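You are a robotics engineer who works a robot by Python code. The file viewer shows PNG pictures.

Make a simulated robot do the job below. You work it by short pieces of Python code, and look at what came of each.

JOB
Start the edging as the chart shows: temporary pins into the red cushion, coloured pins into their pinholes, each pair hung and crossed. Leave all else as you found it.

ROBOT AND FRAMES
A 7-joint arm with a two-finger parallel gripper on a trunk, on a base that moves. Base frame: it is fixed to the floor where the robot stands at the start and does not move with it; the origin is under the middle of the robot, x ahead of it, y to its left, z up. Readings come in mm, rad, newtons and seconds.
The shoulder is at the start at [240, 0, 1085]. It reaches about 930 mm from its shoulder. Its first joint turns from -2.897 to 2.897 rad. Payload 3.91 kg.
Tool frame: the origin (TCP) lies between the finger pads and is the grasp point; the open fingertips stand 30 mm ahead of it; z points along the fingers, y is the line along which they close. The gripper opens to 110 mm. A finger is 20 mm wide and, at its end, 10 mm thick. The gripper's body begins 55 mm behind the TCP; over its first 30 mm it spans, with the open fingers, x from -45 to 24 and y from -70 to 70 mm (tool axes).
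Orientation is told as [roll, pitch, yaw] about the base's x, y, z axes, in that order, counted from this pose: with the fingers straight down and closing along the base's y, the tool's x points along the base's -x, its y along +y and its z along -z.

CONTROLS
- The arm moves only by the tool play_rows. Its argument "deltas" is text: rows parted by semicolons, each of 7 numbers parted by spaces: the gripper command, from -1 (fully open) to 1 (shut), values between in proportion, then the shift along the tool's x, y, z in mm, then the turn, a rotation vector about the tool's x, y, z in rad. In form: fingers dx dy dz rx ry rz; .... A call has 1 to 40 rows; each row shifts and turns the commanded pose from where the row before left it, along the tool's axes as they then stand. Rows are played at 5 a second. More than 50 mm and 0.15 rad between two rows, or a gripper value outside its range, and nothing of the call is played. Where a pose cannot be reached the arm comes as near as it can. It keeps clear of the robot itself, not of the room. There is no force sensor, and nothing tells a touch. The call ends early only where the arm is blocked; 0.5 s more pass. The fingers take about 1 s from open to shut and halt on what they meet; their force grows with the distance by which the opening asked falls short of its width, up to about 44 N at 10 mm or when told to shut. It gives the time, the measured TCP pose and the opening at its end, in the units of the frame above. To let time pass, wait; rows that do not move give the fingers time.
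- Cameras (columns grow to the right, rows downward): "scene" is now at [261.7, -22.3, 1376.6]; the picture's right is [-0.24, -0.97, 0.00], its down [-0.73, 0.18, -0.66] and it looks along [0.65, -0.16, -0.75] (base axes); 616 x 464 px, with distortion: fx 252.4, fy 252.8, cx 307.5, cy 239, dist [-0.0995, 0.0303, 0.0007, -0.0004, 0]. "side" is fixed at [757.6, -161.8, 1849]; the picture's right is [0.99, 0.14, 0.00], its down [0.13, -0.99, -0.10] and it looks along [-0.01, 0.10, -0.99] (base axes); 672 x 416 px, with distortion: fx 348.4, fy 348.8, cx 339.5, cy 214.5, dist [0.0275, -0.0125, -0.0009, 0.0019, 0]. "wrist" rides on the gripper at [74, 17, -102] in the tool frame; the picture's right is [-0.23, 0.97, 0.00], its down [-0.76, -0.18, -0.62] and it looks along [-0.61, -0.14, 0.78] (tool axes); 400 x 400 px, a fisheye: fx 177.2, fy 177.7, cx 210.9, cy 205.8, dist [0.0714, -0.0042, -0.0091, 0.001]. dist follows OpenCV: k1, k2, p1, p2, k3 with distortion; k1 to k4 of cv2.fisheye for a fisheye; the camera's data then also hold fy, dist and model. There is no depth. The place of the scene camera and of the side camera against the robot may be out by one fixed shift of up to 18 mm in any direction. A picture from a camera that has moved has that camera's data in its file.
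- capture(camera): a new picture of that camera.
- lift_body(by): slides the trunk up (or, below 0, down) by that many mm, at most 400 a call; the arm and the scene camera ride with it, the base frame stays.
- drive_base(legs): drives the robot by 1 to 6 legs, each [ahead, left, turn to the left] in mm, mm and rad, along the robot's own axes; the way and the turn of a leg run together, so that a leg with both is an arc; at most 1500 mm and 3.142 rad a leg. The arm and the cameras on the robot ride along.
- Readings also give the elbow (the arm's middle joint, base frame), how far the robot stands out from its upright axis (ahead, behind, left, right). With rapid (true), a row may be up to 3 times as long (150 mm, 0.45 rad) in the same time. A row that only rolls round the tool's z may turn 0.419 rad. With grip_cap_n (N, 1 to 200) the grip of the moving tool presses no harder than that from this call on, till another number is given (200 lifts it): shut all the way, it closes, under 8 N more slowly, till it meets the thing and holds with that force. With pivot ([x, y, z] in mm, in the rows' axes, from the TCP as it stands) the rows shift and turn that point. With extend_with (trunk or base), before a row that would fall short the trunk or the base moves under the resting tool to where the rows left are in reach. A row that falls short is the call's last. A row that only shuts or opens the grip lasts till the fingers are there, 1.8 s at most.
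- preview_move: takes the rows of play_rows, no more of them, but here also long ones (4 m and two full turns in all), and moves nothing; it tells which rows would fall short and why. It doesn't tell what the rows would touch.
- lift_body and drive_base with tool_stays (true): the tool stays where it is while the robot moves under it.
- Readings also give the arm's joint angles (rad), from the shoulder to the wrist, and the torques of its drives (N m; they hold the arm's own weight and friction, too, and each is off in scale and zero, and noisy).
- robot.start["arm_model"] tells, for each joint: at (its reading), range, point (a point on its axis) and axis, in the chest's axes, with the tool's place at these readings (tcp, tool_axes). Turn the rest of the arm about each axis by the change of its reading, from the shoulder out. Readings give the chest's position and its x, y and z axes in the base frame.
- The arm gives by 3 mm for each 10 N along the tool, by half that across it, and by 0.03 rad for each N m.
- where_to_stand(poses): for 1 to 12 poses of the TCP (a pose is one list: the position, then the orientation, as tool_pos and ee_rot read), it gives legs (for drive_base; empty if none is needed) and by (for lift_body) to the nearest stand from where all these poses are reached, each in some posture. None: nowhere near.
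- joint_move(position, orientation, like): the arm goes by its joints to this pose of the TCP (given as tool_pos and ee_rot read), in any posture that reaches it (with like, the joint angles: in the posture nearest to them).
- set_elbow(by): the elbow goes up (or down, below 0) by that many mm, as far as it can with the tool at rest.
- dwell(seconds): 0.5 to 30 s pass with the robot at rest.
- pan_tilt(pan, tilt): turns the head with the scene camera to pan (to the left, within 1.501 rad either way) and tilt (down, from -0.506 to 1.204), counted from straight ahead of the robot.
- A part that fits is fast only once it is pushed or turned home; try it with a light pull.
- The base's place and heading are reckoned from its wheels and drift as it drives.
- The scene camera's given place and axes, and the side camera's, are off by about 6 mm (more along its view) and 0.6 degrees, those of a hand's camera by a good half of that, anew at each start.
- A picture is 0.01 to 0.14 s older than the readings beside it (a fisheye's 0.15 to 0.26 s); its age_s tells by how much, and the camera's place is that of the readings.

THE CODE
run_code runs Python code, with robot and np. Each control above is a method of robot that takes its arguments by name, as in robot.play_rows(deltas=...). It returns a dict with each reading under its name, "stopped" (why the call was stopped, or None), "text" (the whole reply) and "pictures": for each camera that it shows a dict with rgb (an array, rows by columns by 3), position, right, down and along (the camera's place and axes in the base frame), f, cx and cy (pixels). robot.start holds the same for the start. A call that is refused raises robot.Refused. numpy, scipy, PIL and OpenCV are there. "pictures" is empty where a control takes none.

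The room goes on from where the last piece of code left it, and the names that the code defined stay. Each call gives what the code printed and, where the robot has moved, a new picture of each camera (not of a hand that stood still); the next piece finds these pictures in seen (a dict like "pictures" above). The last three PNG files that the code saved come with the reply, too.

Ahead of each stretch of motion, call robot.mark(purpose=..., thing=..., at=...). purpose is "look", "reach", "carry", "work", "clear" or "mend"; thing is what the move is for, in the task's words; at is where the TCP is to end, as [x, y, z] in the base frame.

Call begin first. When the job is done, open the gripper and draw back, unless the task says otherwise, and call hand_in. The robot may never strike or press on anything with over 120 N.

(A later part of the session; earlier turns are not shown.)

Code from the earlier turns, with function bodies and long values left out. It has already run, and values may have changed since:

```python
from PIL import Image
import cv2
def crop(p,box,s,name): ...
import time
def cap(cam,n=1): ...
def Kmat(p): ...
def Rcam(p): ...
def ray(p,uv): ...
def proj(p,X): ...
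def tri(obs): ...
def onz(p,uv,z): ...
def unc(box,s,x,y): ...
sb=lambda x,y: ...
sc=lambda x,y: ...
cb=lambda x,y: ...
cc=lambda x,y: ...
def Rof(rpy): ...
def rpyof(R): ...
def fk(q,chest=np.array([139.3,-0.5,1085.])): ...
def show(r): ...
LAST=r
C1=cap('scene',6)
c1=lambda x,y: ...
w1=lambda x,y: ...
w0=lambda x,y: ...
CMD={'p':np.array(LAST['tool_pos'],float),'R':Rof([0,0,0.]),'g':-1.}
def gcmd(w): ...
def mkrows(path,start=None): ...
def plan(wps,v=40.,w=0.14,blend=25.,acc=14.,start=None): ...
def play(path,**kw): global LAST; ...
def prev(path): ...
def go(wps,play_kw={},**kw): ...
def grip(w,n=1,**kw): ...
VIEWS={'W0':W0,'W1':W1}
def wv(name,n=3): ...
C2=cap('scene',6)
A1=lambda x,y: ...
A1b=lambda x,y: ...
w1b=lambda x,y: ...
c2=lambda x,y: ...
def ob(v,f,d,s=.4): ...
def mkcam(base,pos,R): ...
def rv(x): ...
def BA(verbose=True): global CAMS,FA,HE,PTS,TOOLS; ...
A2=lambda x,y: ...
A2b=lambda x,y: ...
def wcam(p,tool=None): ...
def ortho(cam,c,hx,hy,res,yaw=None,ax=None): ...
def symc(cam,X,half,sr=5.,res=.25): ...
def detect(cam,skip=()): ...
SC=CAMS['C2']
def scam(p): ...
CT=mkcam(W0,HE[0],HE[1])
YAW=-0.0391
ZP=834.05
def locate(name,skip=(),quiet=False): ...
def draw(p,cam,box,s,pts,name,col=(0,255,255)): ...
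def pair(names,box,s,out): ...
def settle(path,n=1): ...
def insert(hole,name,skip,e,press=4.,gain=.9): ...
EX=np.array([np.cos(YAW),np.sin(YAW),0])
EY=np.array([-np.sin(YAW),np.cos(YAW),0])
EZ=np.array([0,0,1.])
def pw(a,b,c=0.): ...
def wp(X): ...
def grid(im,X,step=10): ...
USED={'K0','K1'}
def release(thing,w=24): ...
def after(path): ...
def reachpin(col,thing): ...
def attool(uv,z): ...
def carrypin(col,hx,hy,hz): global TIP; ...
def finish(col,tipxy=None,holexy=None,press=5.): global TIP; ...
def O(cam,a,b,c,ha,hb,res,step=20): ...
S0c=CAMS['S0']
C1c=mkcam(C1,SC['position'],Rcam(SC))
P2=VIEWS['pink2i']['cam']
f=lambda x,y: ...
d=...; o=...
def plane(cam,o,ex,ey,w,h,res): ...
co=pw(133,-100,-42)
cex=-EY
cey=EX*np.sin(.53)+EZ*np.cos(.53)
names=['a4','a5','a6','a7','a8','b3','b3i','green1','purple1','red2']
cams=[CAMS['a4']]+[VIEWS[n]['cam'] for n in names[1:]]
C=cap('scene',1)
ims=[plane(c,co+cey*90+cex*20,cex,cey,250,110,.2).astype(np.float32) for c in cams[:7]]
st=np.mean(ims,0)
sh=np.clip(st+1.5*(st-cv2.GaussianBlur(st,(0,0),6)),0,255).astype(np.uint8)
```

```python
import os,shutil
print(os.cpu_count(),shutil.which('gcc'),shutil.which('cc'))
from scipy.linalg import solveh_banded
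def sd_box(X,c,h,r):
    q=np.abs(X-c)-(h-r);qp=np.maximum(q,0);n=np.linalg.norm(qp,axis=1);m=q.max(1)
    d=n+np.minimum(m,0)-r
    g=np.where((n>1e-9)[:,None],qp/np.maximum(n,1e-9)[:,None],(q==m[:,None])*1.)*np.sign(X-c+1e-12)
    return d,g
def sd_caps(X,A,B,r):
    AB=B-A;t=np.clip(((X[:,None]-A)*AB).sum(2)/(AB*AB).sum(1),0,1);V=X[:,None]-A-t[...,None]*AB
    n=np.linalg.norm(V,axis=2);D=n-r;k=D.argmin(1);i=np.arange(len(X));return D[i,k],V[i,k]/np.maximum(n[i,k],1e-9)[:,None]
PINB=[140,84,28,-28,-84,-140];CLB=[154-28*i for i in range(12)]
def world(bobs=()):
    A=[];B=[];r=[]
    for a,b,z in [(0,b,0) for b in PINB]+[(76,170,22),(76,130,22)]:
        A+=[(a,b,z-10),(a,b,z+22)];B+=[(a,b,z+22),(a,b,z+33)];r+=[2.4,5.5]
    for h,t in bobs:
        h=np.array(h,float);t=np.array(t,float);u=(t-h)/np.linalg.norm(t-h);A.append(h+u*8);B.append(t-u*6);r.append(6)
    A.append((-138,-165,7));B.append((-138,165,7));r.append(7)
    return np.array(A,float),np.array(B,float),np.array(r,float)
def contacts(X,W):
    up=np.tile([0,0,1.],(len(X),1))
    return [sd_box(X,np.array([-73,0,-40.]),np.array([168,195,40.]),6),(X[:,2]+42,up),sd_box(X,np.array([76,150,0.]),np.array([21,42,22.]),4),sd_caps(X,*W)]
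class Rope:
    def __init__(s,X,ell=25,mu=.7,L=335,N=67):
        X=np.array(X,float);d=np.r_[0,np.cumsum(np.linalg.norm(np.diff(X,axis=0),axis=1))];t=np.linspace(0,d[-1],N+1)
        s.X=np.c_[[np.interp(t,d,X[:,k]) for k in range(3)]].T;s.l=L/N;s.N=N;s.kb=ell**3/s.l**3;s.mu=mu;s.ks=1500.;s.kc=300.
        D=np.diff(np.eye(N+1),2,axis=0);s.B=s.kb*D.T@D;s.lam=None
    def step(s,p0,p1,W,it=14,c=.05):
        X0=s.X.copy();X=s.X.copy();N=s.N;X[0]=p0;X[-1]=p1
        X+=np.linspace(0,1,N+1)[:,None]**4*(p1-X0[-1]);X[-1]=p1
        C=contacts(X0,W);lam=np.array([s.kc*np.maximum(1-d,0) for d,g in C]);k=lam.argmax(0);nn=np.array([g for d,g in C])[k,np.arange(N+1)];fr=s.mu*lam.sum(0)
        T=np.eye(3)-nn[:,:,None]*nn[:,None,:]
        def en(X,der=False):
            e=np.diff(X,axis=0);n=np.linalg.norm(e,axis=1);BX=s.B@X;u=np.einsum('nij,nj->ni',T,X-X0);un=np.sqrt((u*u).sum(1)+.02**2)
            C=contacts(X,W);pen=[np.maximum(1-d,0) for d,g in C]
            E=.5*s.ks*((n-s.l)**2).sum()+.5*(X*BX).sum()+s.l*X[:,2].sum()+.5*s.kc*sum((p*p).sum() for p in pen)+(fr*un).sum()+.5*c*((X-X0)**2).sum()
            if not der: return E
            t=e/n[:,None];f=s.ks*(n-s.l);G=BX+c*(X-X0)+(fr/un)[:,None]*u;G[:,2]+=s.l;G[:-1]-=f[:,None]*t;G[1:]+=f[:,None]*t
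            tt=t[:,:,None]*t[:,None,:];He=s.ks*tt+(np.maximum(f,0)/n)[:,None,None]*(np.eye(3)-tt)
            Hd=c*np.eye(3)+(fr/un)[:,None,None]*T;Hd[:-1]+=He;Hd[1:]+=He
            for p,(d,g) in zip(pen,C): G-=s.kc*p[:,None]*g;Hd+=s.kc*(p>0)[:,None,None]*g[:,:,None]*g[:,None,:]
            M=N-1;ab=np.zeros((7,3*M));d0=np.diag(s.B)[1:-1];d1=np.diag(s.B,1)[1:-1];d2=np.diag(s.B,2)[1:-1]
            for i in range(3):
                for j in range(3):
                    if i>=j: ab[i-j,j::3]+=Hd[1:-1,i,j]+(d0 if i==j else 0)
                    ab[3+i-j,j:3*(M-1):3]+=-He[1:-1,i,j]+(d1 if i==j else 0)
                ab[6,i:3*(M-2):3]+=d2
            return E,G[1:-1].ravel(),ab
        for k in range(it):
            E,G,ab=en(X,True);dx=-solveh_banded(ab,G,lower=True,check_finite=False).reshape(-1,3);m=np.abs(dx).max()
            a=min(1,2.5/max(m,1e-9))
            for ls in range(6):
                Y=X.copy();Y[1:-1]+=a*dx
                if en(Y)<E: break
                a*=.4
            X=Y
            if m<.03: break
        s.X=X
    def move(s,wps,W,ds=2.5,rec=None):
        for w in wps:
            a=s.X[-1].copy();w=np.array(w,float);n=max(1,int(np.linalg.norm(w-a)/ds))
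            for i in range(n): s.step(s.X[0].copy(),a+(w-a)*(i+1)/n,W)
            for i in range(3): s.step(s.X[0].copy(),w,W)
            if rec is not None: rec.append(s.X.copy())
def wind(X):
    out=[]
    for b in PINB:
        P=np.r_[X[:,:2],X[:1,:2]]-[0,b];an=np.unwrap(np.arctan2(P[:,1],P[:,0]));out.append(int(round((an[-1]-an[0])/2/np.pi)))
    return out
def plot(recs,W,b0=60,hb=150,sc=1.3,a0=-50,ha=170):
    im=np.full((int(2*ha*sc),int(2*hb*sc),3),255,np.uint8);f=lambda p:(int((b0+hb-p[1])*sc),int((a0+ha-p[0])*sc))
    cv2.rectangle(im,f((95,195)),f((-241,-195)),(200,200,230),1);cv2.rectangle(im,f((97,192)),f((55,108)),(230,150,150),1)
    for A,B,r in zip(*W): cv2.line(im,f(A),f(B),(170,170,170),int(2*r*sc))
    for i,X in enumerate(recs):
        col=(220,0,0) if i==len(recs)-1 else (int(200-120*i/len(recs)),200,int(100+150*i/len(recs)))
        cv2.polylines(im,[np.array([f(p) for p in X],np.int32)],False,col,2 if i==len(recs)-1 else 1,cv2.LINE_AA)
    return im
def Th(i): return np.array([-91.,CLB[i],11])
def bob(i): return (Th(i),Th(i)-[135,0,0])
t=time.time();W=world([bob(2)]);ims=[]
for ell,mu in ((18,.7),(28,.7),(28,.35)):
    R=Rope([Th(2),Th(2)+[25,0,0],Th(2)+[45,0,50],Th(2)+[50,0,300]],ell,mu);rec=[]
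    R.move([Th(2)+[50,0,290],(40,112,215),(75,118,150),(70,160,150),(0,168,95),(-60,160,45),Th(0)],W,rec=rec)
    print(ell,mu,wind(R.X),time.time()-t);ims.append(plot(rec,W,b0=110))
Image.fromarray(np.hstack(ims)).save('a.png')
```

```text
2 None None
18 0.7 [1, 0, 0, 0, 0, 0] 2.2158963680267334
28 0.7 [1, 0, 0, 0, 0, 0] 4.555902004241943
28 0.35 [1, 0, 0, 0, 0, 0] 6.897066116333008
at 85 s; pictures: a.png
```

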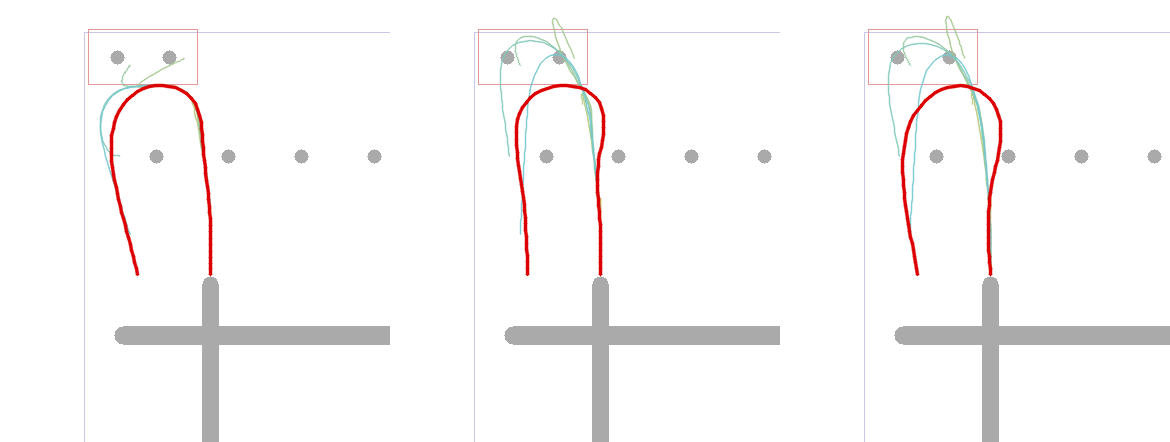

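```python
def Rhead(az,tilt=0.):
    """tool x (camera side) towards the bobbin's head; az in the pillow frame"""
    return Rof([0,0,az+YAW-np.pi])@rv([tilt,0,0])
OFF=np.array([-0.8,1.4,1.2])
c0=CMD['p'].copy();play(release('red pin in its ring',22))
azR=np.radians(88.7);G=pw(79.5,-325,-10)
robot.mark(purpose='reach',thing='first red bobbin',at=list(G))
pa=settle(plan([(c0+[0,0,50],None,22,22),(pw(70,-290,85),Rhead(azR-.1),18),(G+[0,0,50]-OFF,Rhead(azR),18,20)],blend=25));print(len(pa));prev(pa)
play(pa)
p=wv('ra1');cam,(tp,tR)=locate('ra1',skip=USED)
Image.fromarray(O(cam,60,-300,-35,60,110,.2,10)).save('a.png')
crop(p,(0,0,400,280),3.3,'b.png')
```

```text
t 86.2 rows 3 cmd [847.8  212.53 879.1 ] err [-3.4   1.97  1.  ] rot err(mrad) [-2.14 -2.9  -4.  ] grip 21.8 q [0.286, 1.559, -1.555, 1.574, -1.587, 1.59, -1.808] tau [-0.01, 16.71, 9.84, -0.4, -0.02, -0.01, -0.03] stop None
21
every row is in reach
t 90.6 rows 21 cmd [ 911.35 -256.67  872.85] err [-1.65  0.87  3.75] rot err(mrad) [ 1.87 -2.12 -2.41] grip 18.7 q [1.063, 1.55, -1.55, 1.422, -1.592, 1.585, -1.15] tau [0.63, 17.42, 9.19, 0.11, -0.14, -0.11, 0.02] stop None
no features
ra1 feat [] corr [0. 0. 0. 0. 0. 0.] rms None tcp [ 909.7 -255.8  876.6] rpy [    2.     2. -1635.] act-cmd [-1.65  0.87  3.75]
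at 91 s; pictures: scene, wrist, side, a.png, b.png
```

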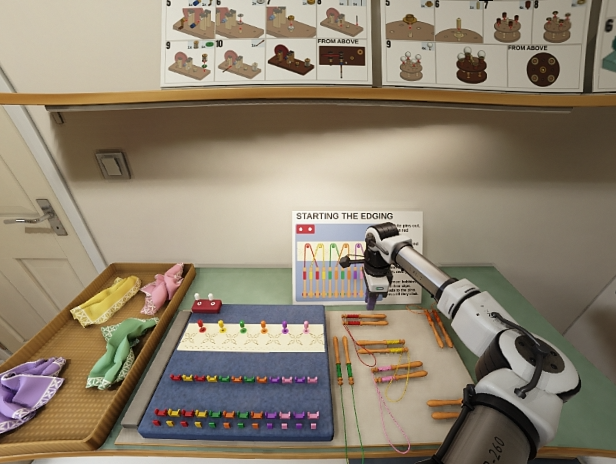

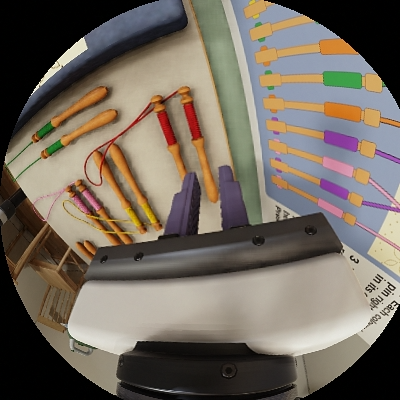

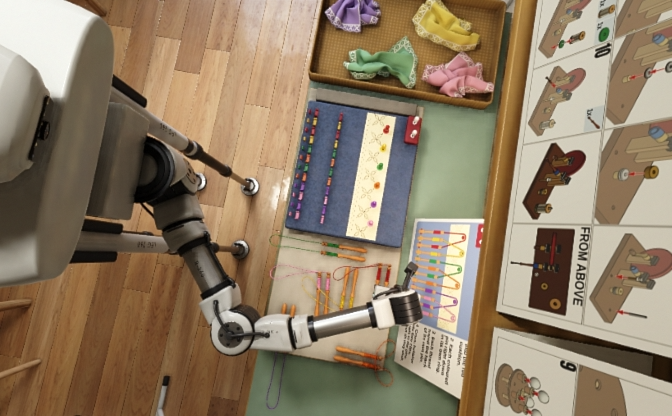

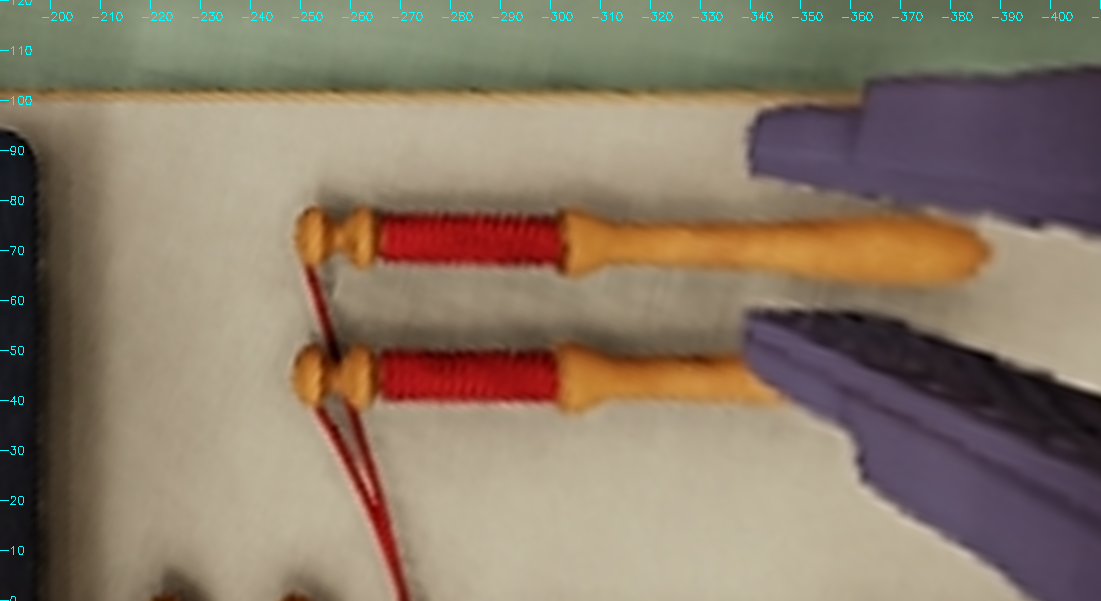

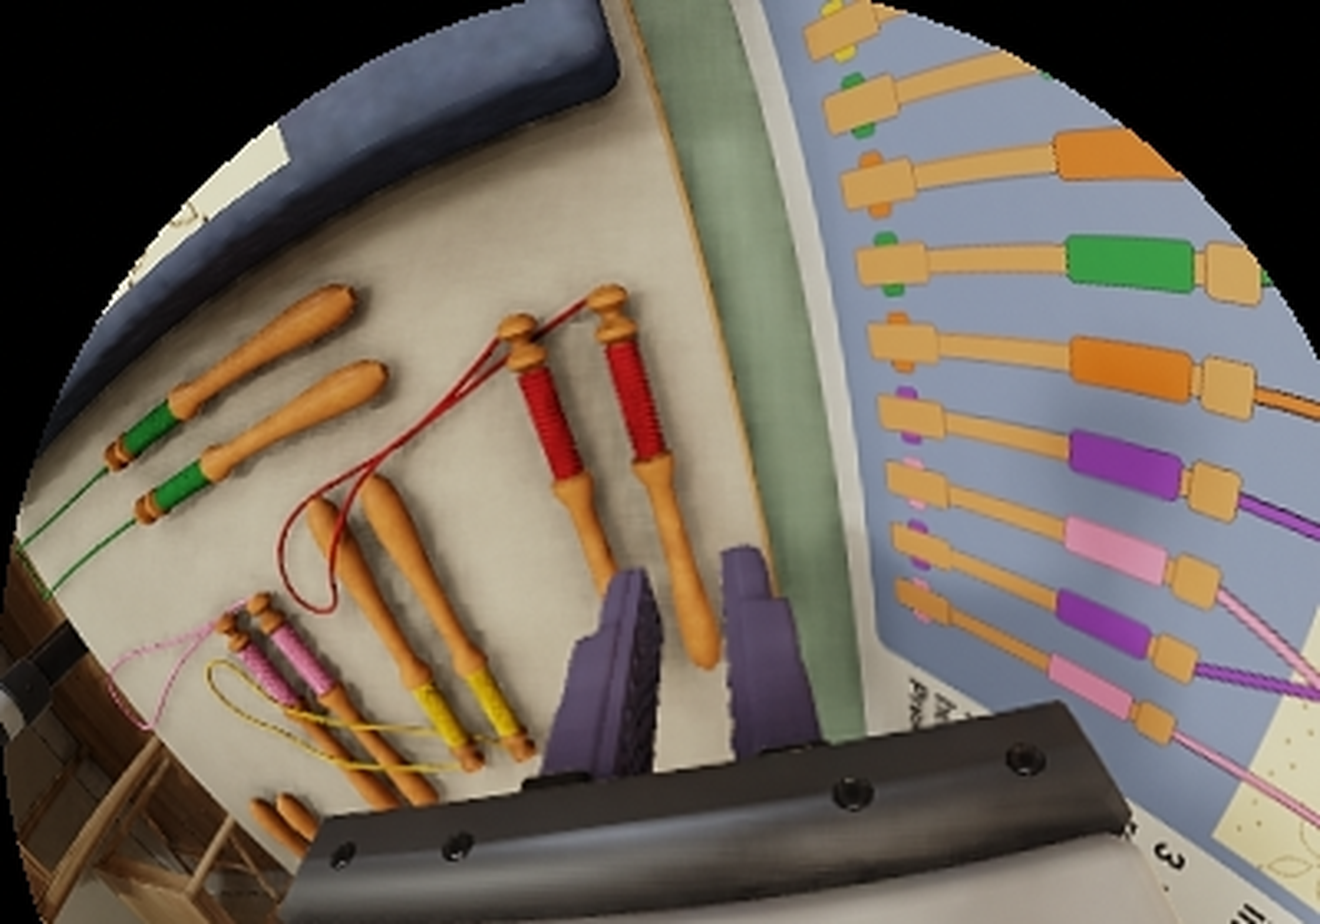

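```python
C=cap('scene',4);S=cap('side',3)
def sccam(p): return mkcam(p,SC['position']+(p['position']-C2['position']),Rcam(SC))
def sidecam(p): return mkcam(p,S0c['position'],Rcam(S0c))
print(C['position'],C2['position'],LAST['chest position'])
ims=[O(c,20,-300,-35,100,110,.5,20) for c in (SC,sccam(C),cam,S0c,sidecam(S),VIEWS['pink2']['cam'])]
Image.fromarray(np.vstack([np.hstack(ims[:3]),np.hstack(ims[3:])])).save('a.png')
p=wv('ra1b');print(p['position'],VIEWS['ra1']['position'],np.abs(p['rgb'].astype(float)-VIEWS['ra1']['rgb']).mean())
```

```text
[ 394.8  -57.2 1404.3] [ 394.7  -57.2 1406.1] [253.6, -51.3, 1082.5]
[ 932.  -185.1  977.5] [ 932.  -185.1  977.5] 3.2702145833333334
at 91 s; pictures: a.png
```

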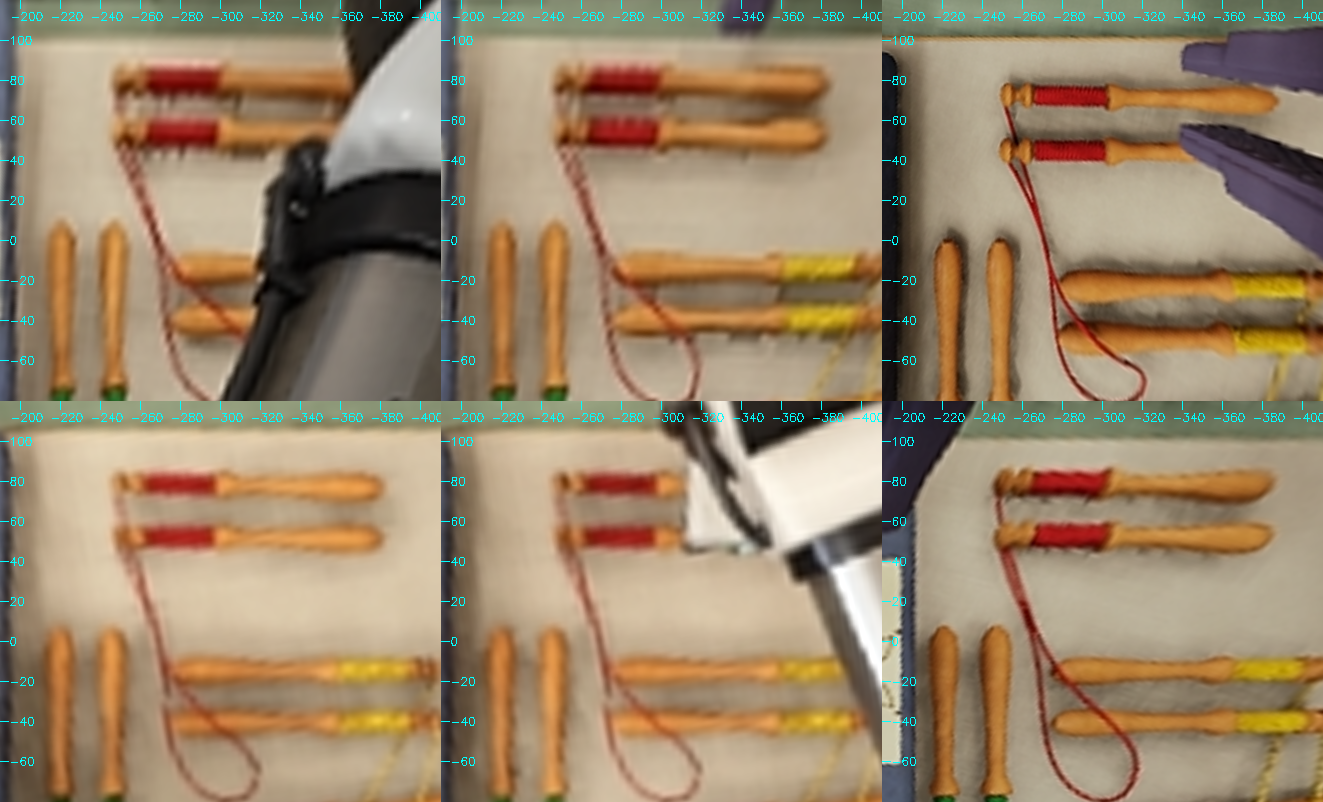

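```python
LAST=robot.dwell(seconds=0.5);show(LAST)
p=wv('ra2');cam2,(tp,tR)=locate('ra2',skip=USED)
Image.fromarray(np.vstack([O(c,40,-300,-33,65,110,.2,10) for c in (cam,cam2)])).save('a.png')
C=cap('scene',4);sc_=sccam(C)
draw(C,sc_,(340,270,400,330),14,[tp+tR@np.array([x,y,30]) for x in (-9,9) for y in (-19,-9.3,9.3,19)],'b.png');
```

```text
{'stopped': None, 'time': 91.1, 'tool_pos': [909.5, -255.9, 876.6], 'ee_rot': [0.002, 0.002, -1.635], 'grip_width': 18.7, 'joint angles': [1.065, 1.55, -1.552, 1.424, -1.593, 1.585, -1.15], 'elbow': [557.2, -349.2, 1075.3], 'chest position': [253.6, -51.3, 1082.5]}
no features
ra2 feat [] corr [0. 0. 0. 0. 0. 0.] rms None tcp [ 909.5 -255.9  876.6] rpy [    2.     2. -1635.] act-cmd [-1.85  0.77  3.75]
at 91 s; pictures: scene, wrist, side, a.png, b.png
```

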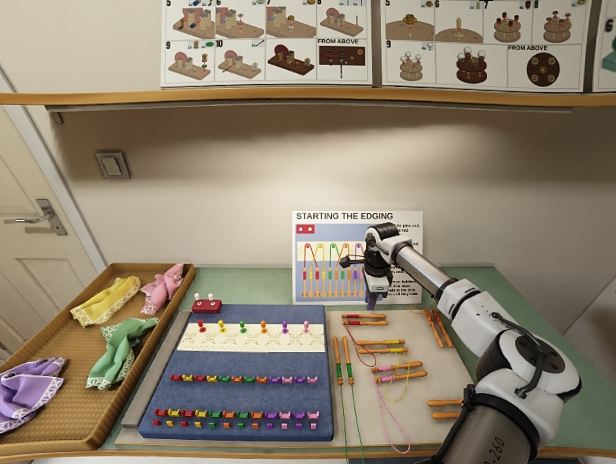

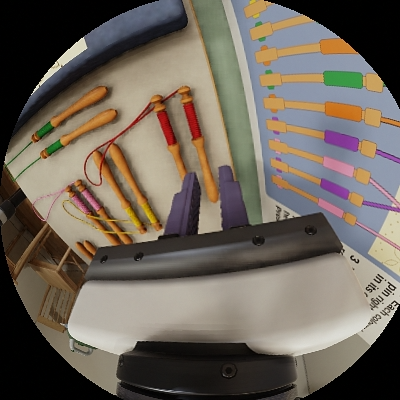

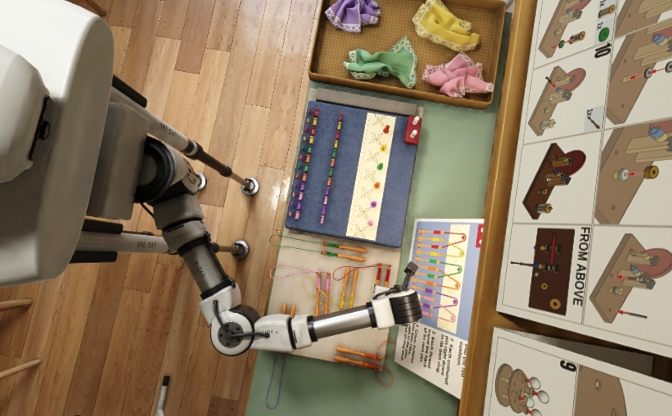

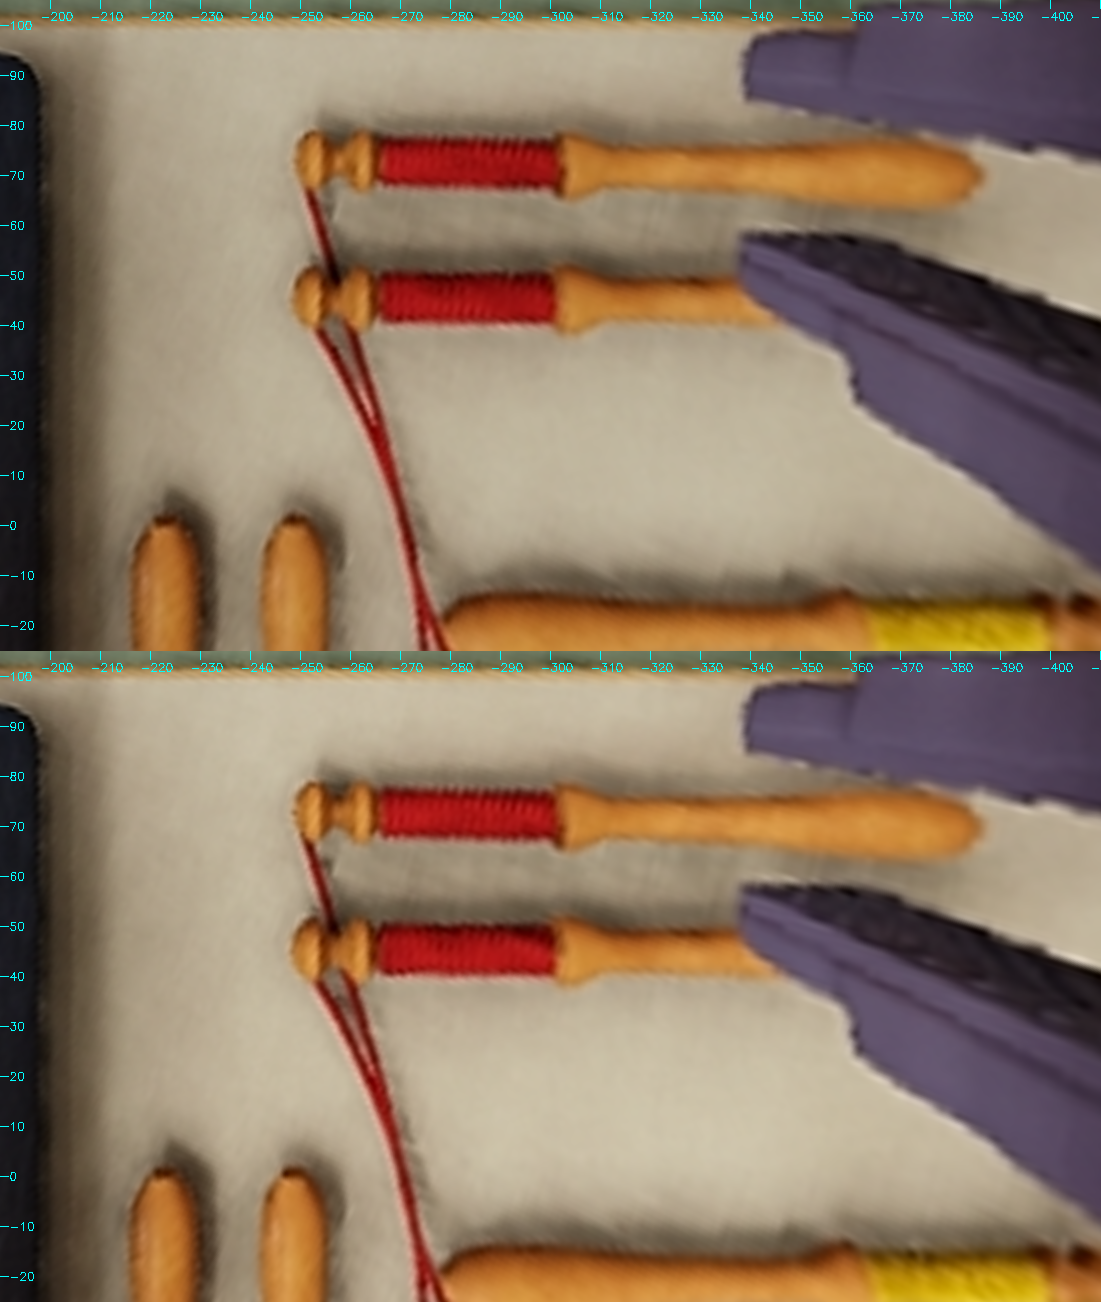

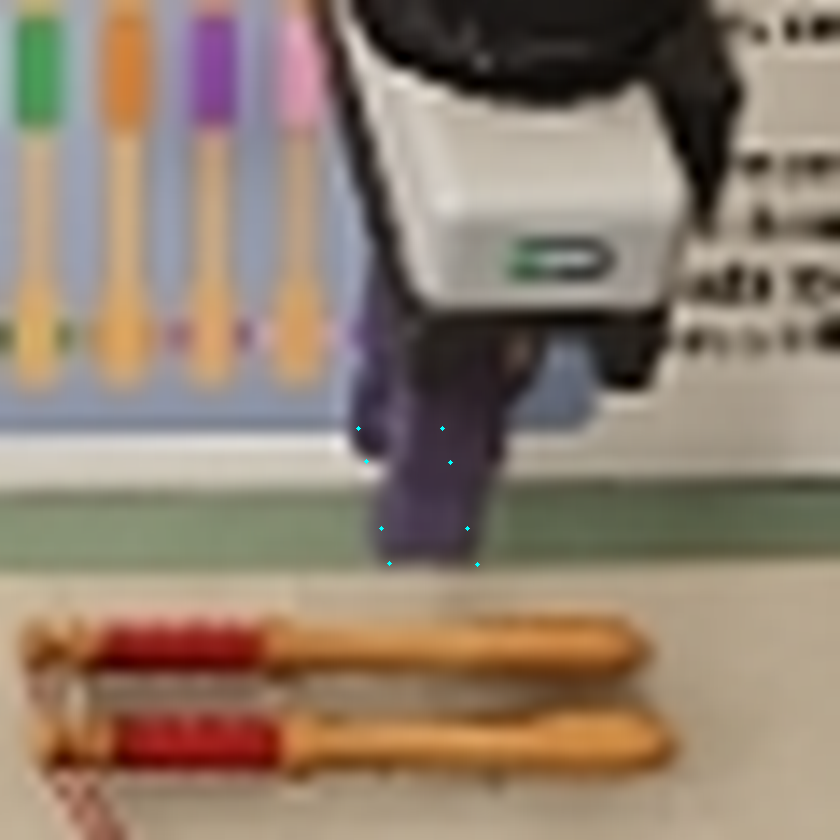

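```python
tp,tR=VIEWS['ra2']['fit'];azR=np.radians(89.3)
print(wp(tp))
d=pw(45.0,-326.5,12)-tp
go([(CMD['p']+d*[1,1,.55],Rhead(azR),17,25),(CMD['p']+d,None,17,15)],blend=10)
LAST=robot.dwell(seconds=0.5)
p=wv('ra3');cam3,(tp,tR)=locate('ra3',skip=USED);print(wp(tp))
Image.fromarray(np.vstack([O(c,50,-300,-33,45,100,.15,10) for c in (cam2,cam3)])).save('a.png')
```

```text
[  78.47 -325.67   42.55]
t 92.5 rows 4 cmd [ 877.87 -256.19  842.3 ] err [-1.17  0.99  3.5 ] rot err(mrad) [0.14 2.99 6.12] grip 17.6 q [1.15, 1.515, -1.593, 1.559, -1.627, 1.55, -1.117] tau [-0.07, 16.59, 9.94, 0.01, 0.01, -0.03, -0.01] stop None
no features
ra3 feat [] corr [0. 0. 0. 0. 0. 0.] rms None tcp [ 876.8 -255.3  845.9] rpy [   -3.     0. -1616.] act-cmd [-1.07  0.89  3.6 ]
[  45.78 -326.35   11.85]
at 93 s; pictures: scene, wrist, side, a.png
```

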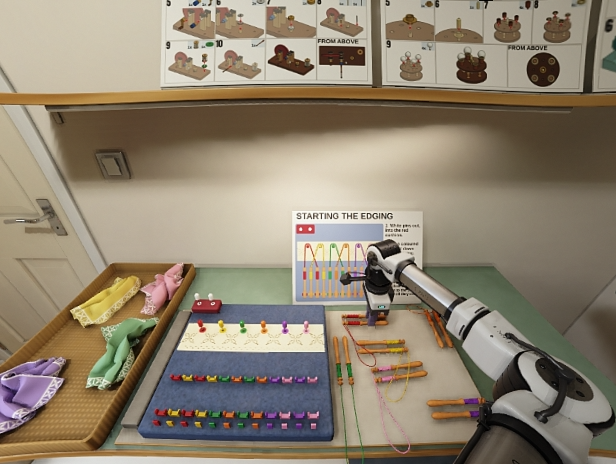

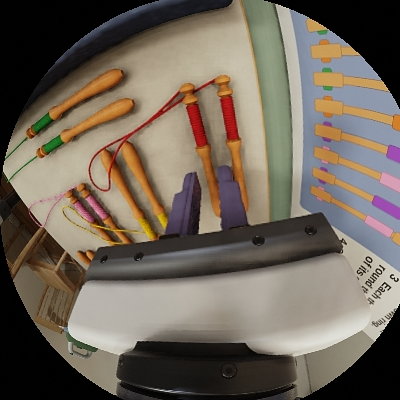

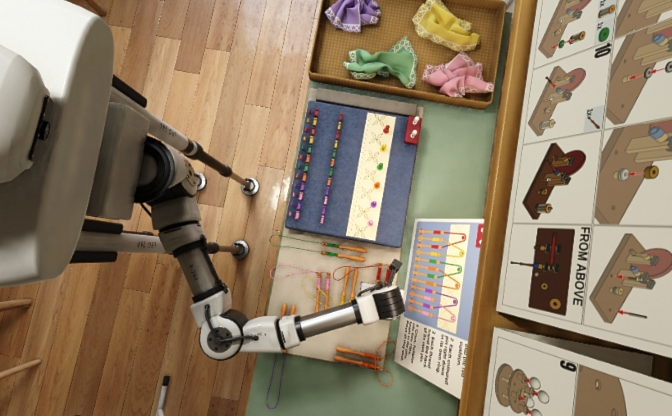

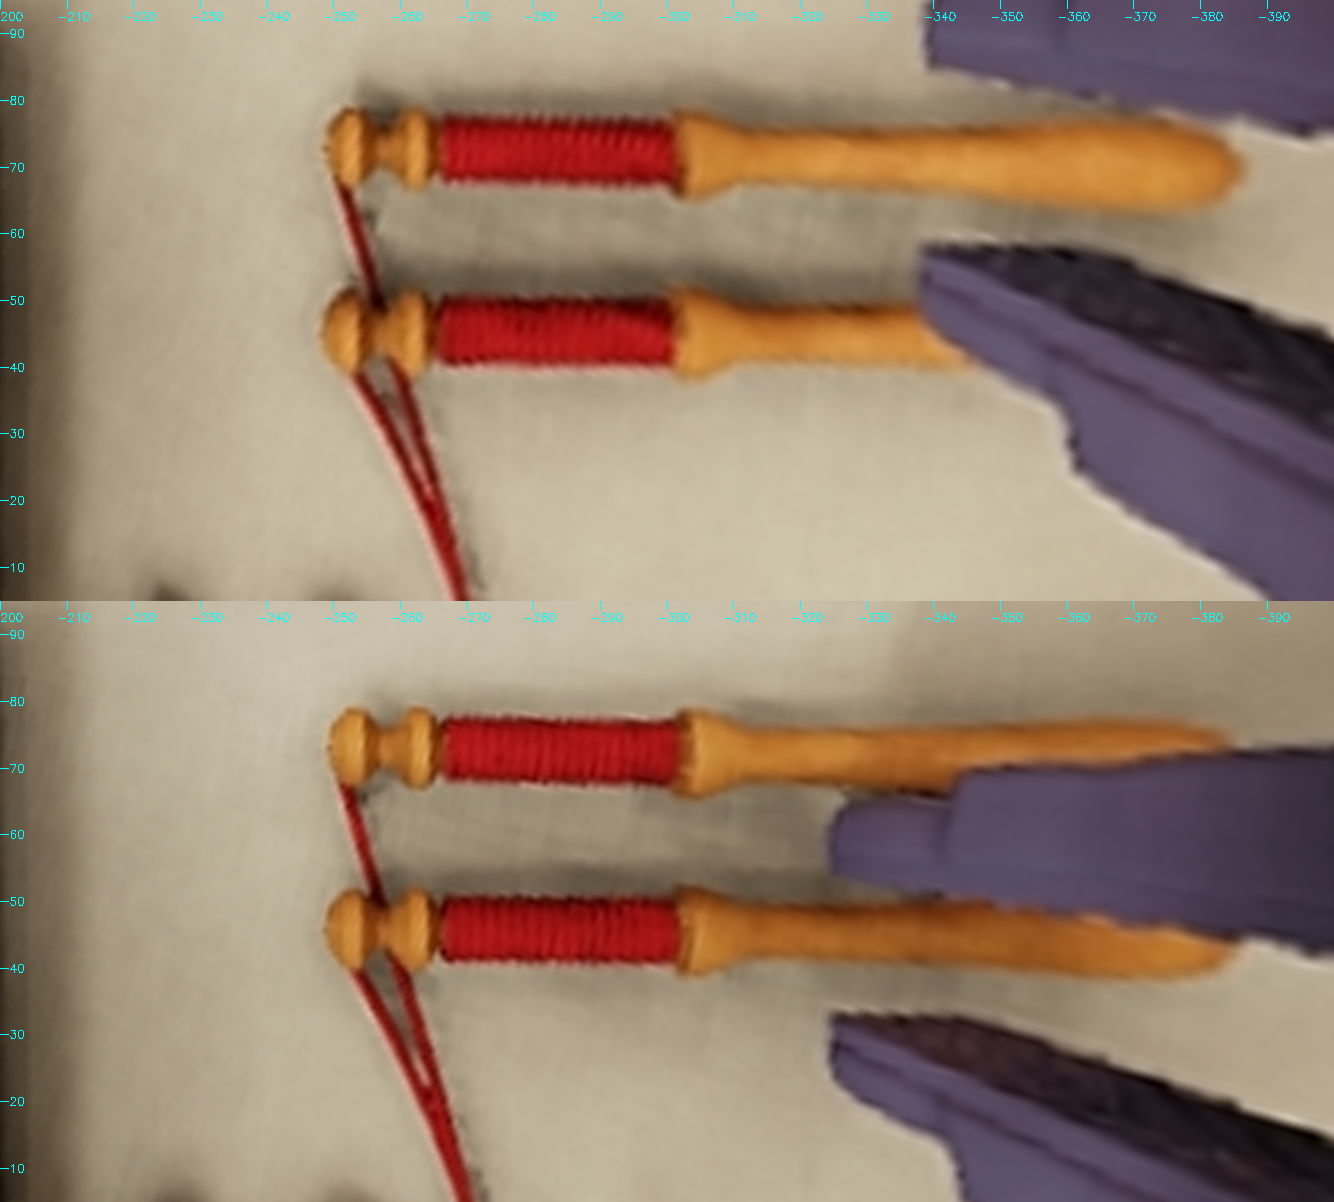

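```python
def greenmask(im):
    im=im.astype(float);return np.clip((im[...,1]-np.maximum(im[...,0],im[...,2]))/(im.sum(2)/3+10)/.35,0,1)
def redmask(im):
    im=im.astype(float);return np.clip(((im[...,0]-im[...,1])/(im[...,0]+im[...,1]+10)-.3)/.25,0,1)
vs=['pink2','pink2i','purple2','purple2i','orange2','green2']
res={}
for nm,(a,b,ha,hb,mk) in {'G1':(-95,-221,24,10,greenmask),'G2':(-95,-247,24,10,greenmask),'R1':(79,-283,10,26,redmask),'R2':(53,-283,10,26,redmask)}.items():
    obs=[]
    for v in vs+['S0','C2']:
        c=CAMS[v] if v in('S0','C2') else VIEWS[v]['cam']
        im,X=ortho(c,pw(a,b,-34),ha,hb,.25);m=mk(im)
        if m.sum()<2500: continue
        cen=(X*m[...,None]).sum((0,1))/m.sum();obs.append((c,proj(c,cen)))
    X,e=tri(obs);res[nm]=X;print(nm,len(obs),wp(X),e,'wrist only',wp(tri(obs[:-2])[0]))
for v,c in (('ra2',cam2),('ra3',cam3)):
    for a in (72.5,45.3):
        im,X=ortho(c,pw(a,-285,-33),10,21,.25);m=redmask(im);print(v,wp((X*m[...,None]).sum((0,1))/m.sum()))
Image.fromarray(np.hstack([O(c,-60,-234,-34,75,25,.17,10) for c in (VIEWS['pink2']['cam'],VIEWS['pink2i']['cam'],cam2,cam3)])).save('a.png')
```

```text
G1 6 [ -95.13 -219.99  -31.7 ] [0.6, 0.3, 0.4, 0.9, 0.8, 0.2] wrist only [ -94.64 -217.74  -28.43]
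G2 8 [ -94.7  -246.09  -33.04] [0.1, 0.3, 0.2, 0.3, 0.2, 0.6, 0.4, 1.0] wrist only [ -94.97 -246.73  -33.91]
R1 8 [  75.99 -280.53  -31.13] [0.4, 0.4, 0.2, 0.8, 0.3, 0.6, 2.0, 0.3] wrist only [  74.79 -279.28  -29.92]
R2 8 [  49.72 -280.12  -30.11] [0.1, 0.3, 0.1, 0.6, 0.4, 0.4, 1.8, 0.8] wrist only [  49.23 -279.82  -29.66]
ra2 [  72.37 -283.49  -33.  ]
ra2 [  45.38 -282.91  -33.  ]
ra3 [  72.54 -284.14  -33.  ]
ra3 [  45.76 -283.79  -33.  ]
at 93 s; pictures: a.png
```

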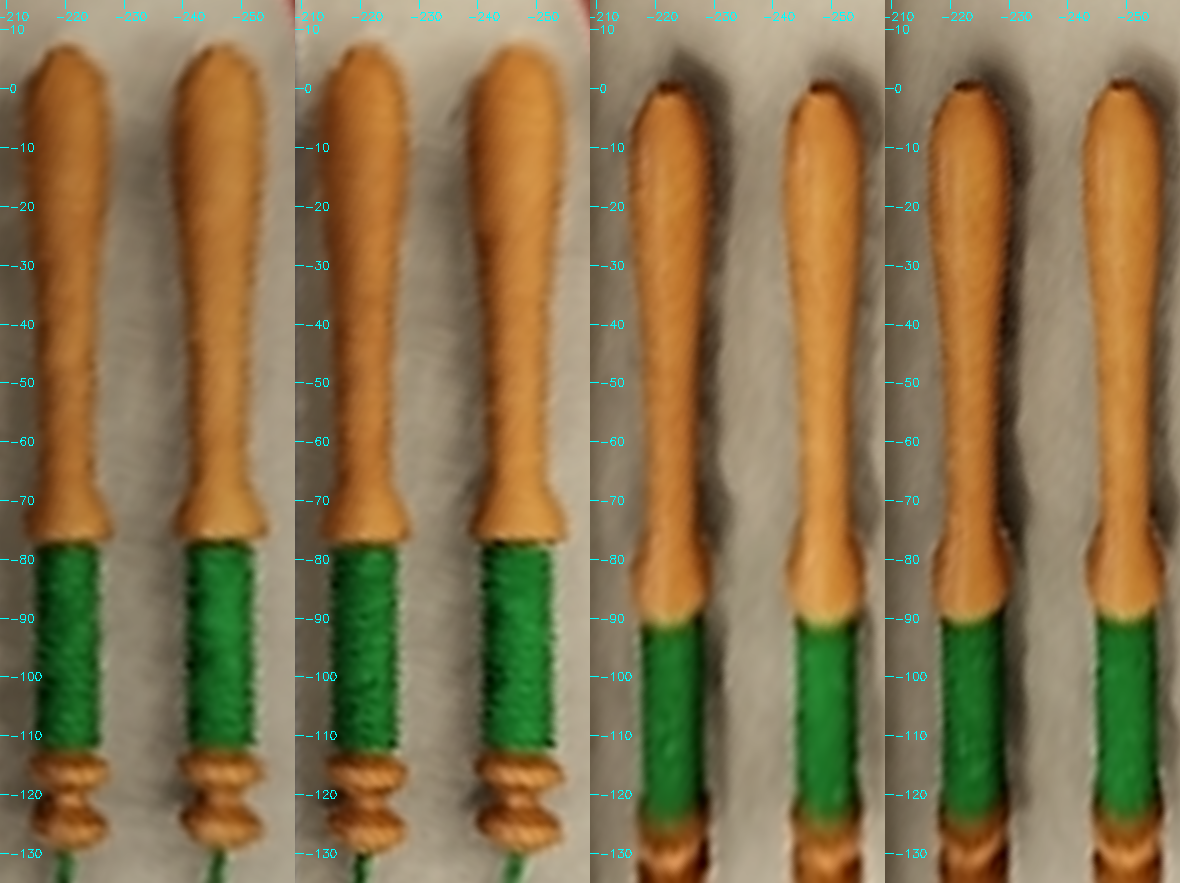

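```python
d=pw(45.2,-326.5,-6.3)-tp
play(settle(plan([(CMD['p']+d,None,17,10)])))
p=wv('ra4');cam4,(tp,tR)=locate('ra4',skip=USED);print(wp(tp))
def toolortho(p,z=25,res=.15,x0=-30,x1=100,hy=35):
    c=mkcam(p,HE[0],HE[1]);xs=np.arange(x1,x0,-res);ys=np.arange(-hy,hy,res)
    X=np.stack(np.broadcast_arrays(xs[None,:],ys[::-1,None],z*1.),-1)
    uv=proj(c,X.reshape(-1,3)).reshape(*X.shape[:2],2).astype(np.float32);im=cv2.remap(p['rgb'],uv[...,0],uv[...,1],cv2.INTER_CUBIC)
    for x in range(int(x0/10)*10,x1,10):
        j=int((x1-x)/res);cv2.line(im,(j,0),(j,8),(0,255,255),1);cv2.putText(im,str(x),(j-8,20),0,.4,(0,255,255),1)
    for y in range(-int(hy/10)*10,hy,10):
        i=int((hy-y)/res);cv2.line(im,(0,i),(8,i),(0,255,255),1);cv2.putText(im,str(y),(9,i+4),0,.4,(0,255,255),1)
    i=int(hy/res);im[i,::6]=(0,255,255)
    return im
Image.fromarray(toolortho(p,25,.12)).save('a.png')
```

```text
t 94.0 rows 4 cmd [ 877.29 -256.32  824.15] err [-0.79  1.82  4.35] rot err(mrad) [-0.95  1.05  5.12] grip 17.6 q [1.152, 1.477, -1.604, 1.555, -1.663, 1.536, -1.119] tau [1.27, 15.03, 7.64, -0.31, -0.48, 0.01, -0.06] stop None
no features
ra4 feat [] corr [0. 0. 0. 0. 0. 0.] rms None tcp [ 876.5 -254.5  828.5] rpy [   -1.    -1. -1617.] act-cmd [-0.79  1.82  4.35]
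[  45.44 -325.56   -5.55]
at 94 s; pictures: scene, wrist, side, a.png
```

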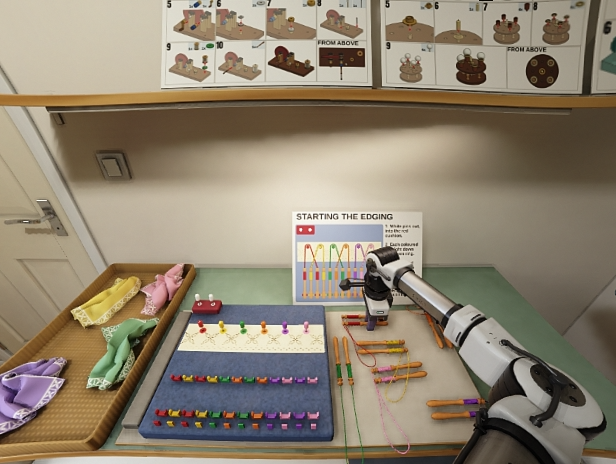

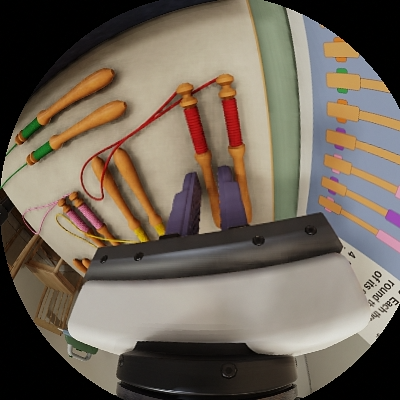

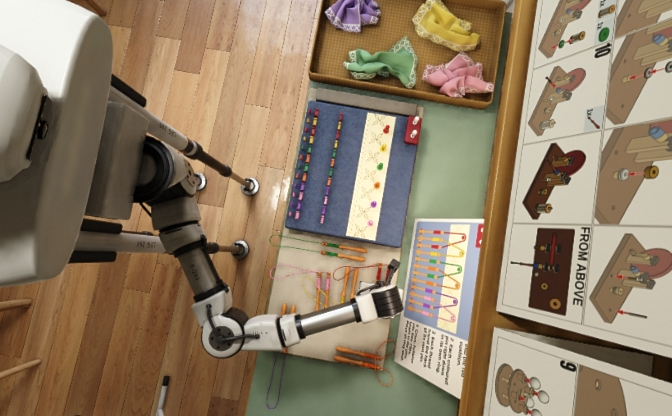

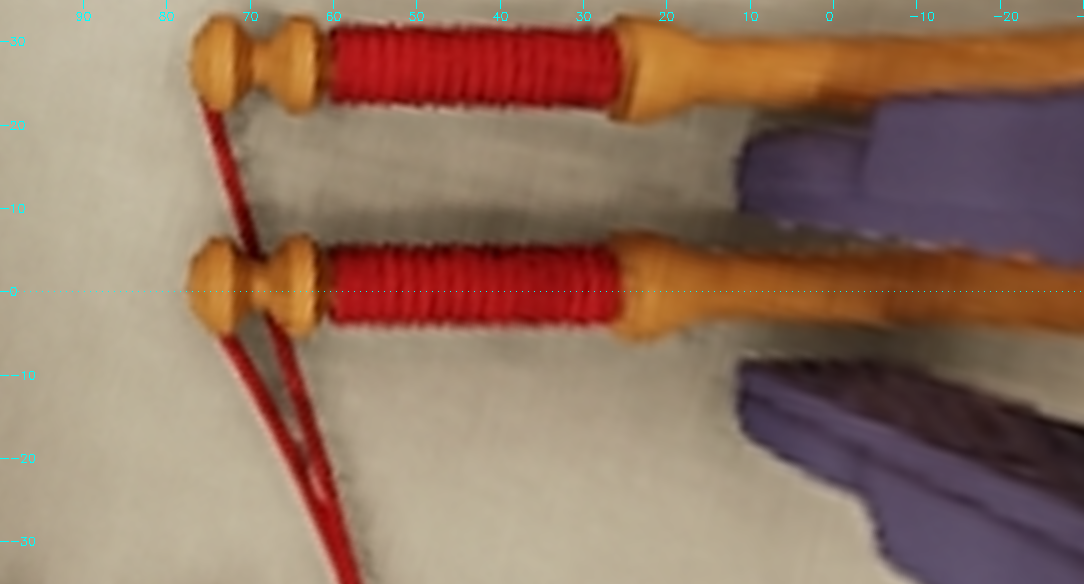

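```python
def contacts(X,W):
    up=np.tile([0,0,1.],(len(X),1))
    return [sd_box(X,np.array([-73,0,-40.]),np.array([168,195,40.]),6),(X[:,2]+37.5,up),sd_box(X,np.array([76,150,0.]),np.array([21,42,22.]),4),sd_caps(X,*W)]
MAT={'G1':((-128,-220,-31),(6,-220,-31)),'G2':((-128,-246,-31),(6,-246,-31)),'Y1':((-15,-410,-31),(-16,-275,-31)),'Y2':((-41,-410,-31),(-42,-275,-31)),
'P1':((-94,-299,-31),(-82,-433,-31)),'P2':((-120,-301,-31),(-108,-435,-31))}
import copy
def flip(R): R.X=R.X[::-1].copy()
ims=[]
for ell,mu in ((18,.7),(28,.7)):
    W=world(list(MAT.values()))
    R=Rope([(76,-246,-31),(45,-256,-36),(0,-270,-30),(-20,-283,-23),(-42,-303,-23),(-60,-312,-33),(-78,-303,-36),(-78,-283,-36),(-60,-273,-36),(-20,-270,-36),(20,-260,-34),(50,-246,-31)],ell,mu);rec=[]
    R.move([(50,-246,-31),(48,-245,25),(-30,-190,55),(-88,-155,40),Th(11)],W,rec=rec)
    ims.append(plot(rec,W,b0=-80,hb=270,sc=1.2,ha=160))
    flip(R);W=world(list(MAT.values())+[bob(11)]);rec=[]
    R.move([(74,-246,60),(20,-220,140),(-55,-130,190),(-65,0,150),(-70,90,70),(-88,98,35),Th(2)],W,rec=rec)
    ims.append(plot(rec,W,b0=-80,hb=270,sc=1.2,ha=160))
Image.fromarray(np.vstack([np.hstack(ims[:2]),np.hstack(ims[2:])])).save('a.png')
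```

```text
at 94 s; pictures: a.png
```

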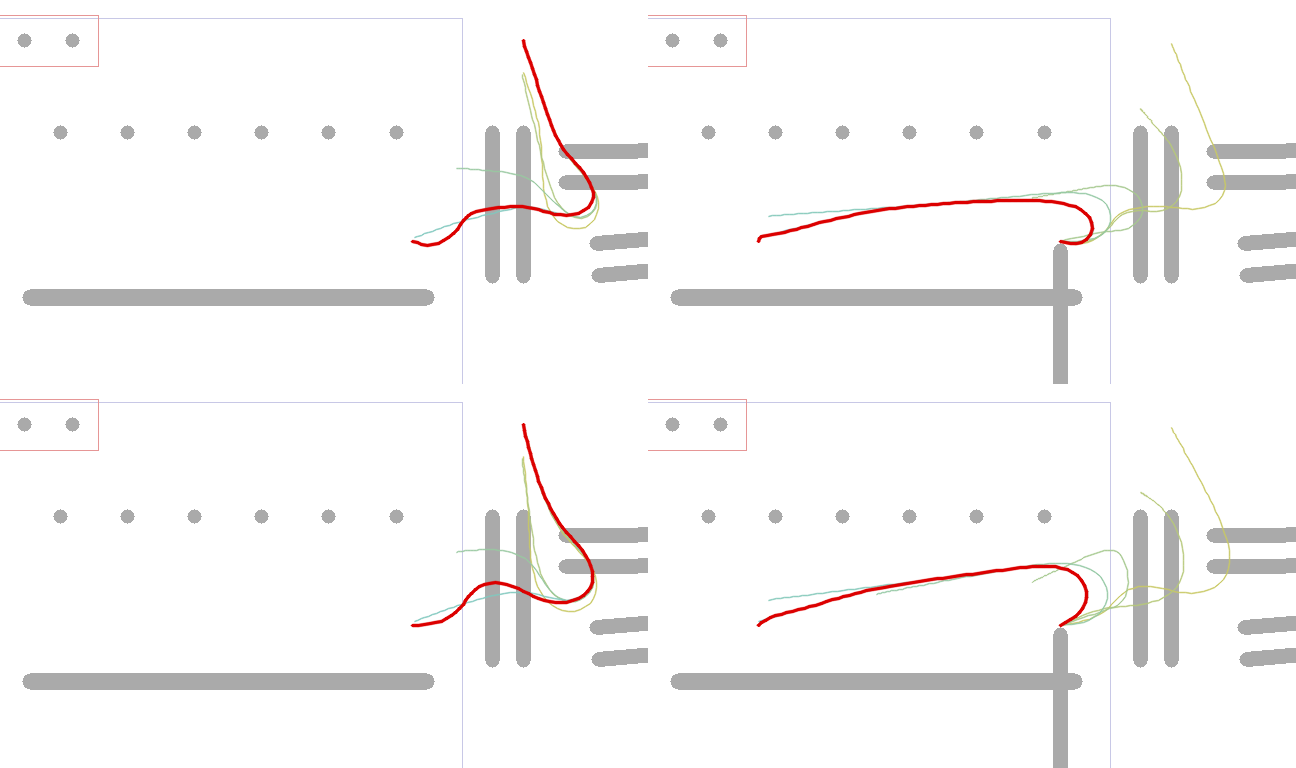

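```python
c0=CMD['p'].copy()+[0.4,0,2.4]
play([(c0,CMD['R'],CMD['g']),(c0,CMD['R'],1.)],grip_cap_n=30)
p=wv('ra5');Image.fromarray(toolortho(p,24.5,.14)).save('a.png')
HT=np.array([77.,0,24.5]);RP=Rhead(0)
def hp(h,az,w=None,v=None,off=None):
    R=Rhead(az);t=(pw(*h)-R@HT-(OFF if off is None else off),R,w)
    return t if v is None else t+(v,)
OFF=np.array([0.,1.4,2.])
robot.mark(purpose='carry',thing='first red bobbin to a rest on the pillow (thread too short for one go)',at=list(hp(Th(11),0)[0]))
pa=settle(plan([(c0+[0,0,55],None,None,20),hp((-30,-190,60),np.radians(42)),hp((-89,-154,48),0),hp((-90,-154,34),0,None,12)],blend=25));prev(pa)
play(pa)
p=wv('ra6');cam,(tp,tR)=locate('ra6',skip=USED);print('head',wp(tp+tR@HT))
crop(p,(0,0,400,260),3.3,'b.png')
```

```text
t 95.0 rows 2 cmd [ 877.69 -256.32  826.55] err [-1.39  0.12  2.45] rot err(mrad) [-0.   -0.   -1.88] grip 8.1 q [1.15, 1.478, -1.604, 1.553, -1.663, 1.538, -1.114] tau [0.01, 16.71, 9.65, 0.52, -0.03, -0.02, -0.02] stop None
every row is in reach
t 98.8 rows 18 cmd [670.93 -76.17 890.55] err [-1.43  2.47  1.55] rot err(mrad) [-1.82  5.07  3.51] grip 8.1 q [1.285, 1.562, -1.545, 2.433, -1.553, 1.599, 1.183] tau [0.72, 10.26, 7.34, -0.41, -0.17, -0.06, -0.05] stop None
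no features
ra6 feat [] corr [0. 0. 0. 0. 0. 0.] rms None tcp [669.5 -73.7 892.1] rpy [   2.   -5. 3106.] act-cmd [-1.43  2.47  1.55]
head [ -91.59 -152.77   33.17]
at 99 s; pictures: scene, wrist, side, a.png, b.png
```

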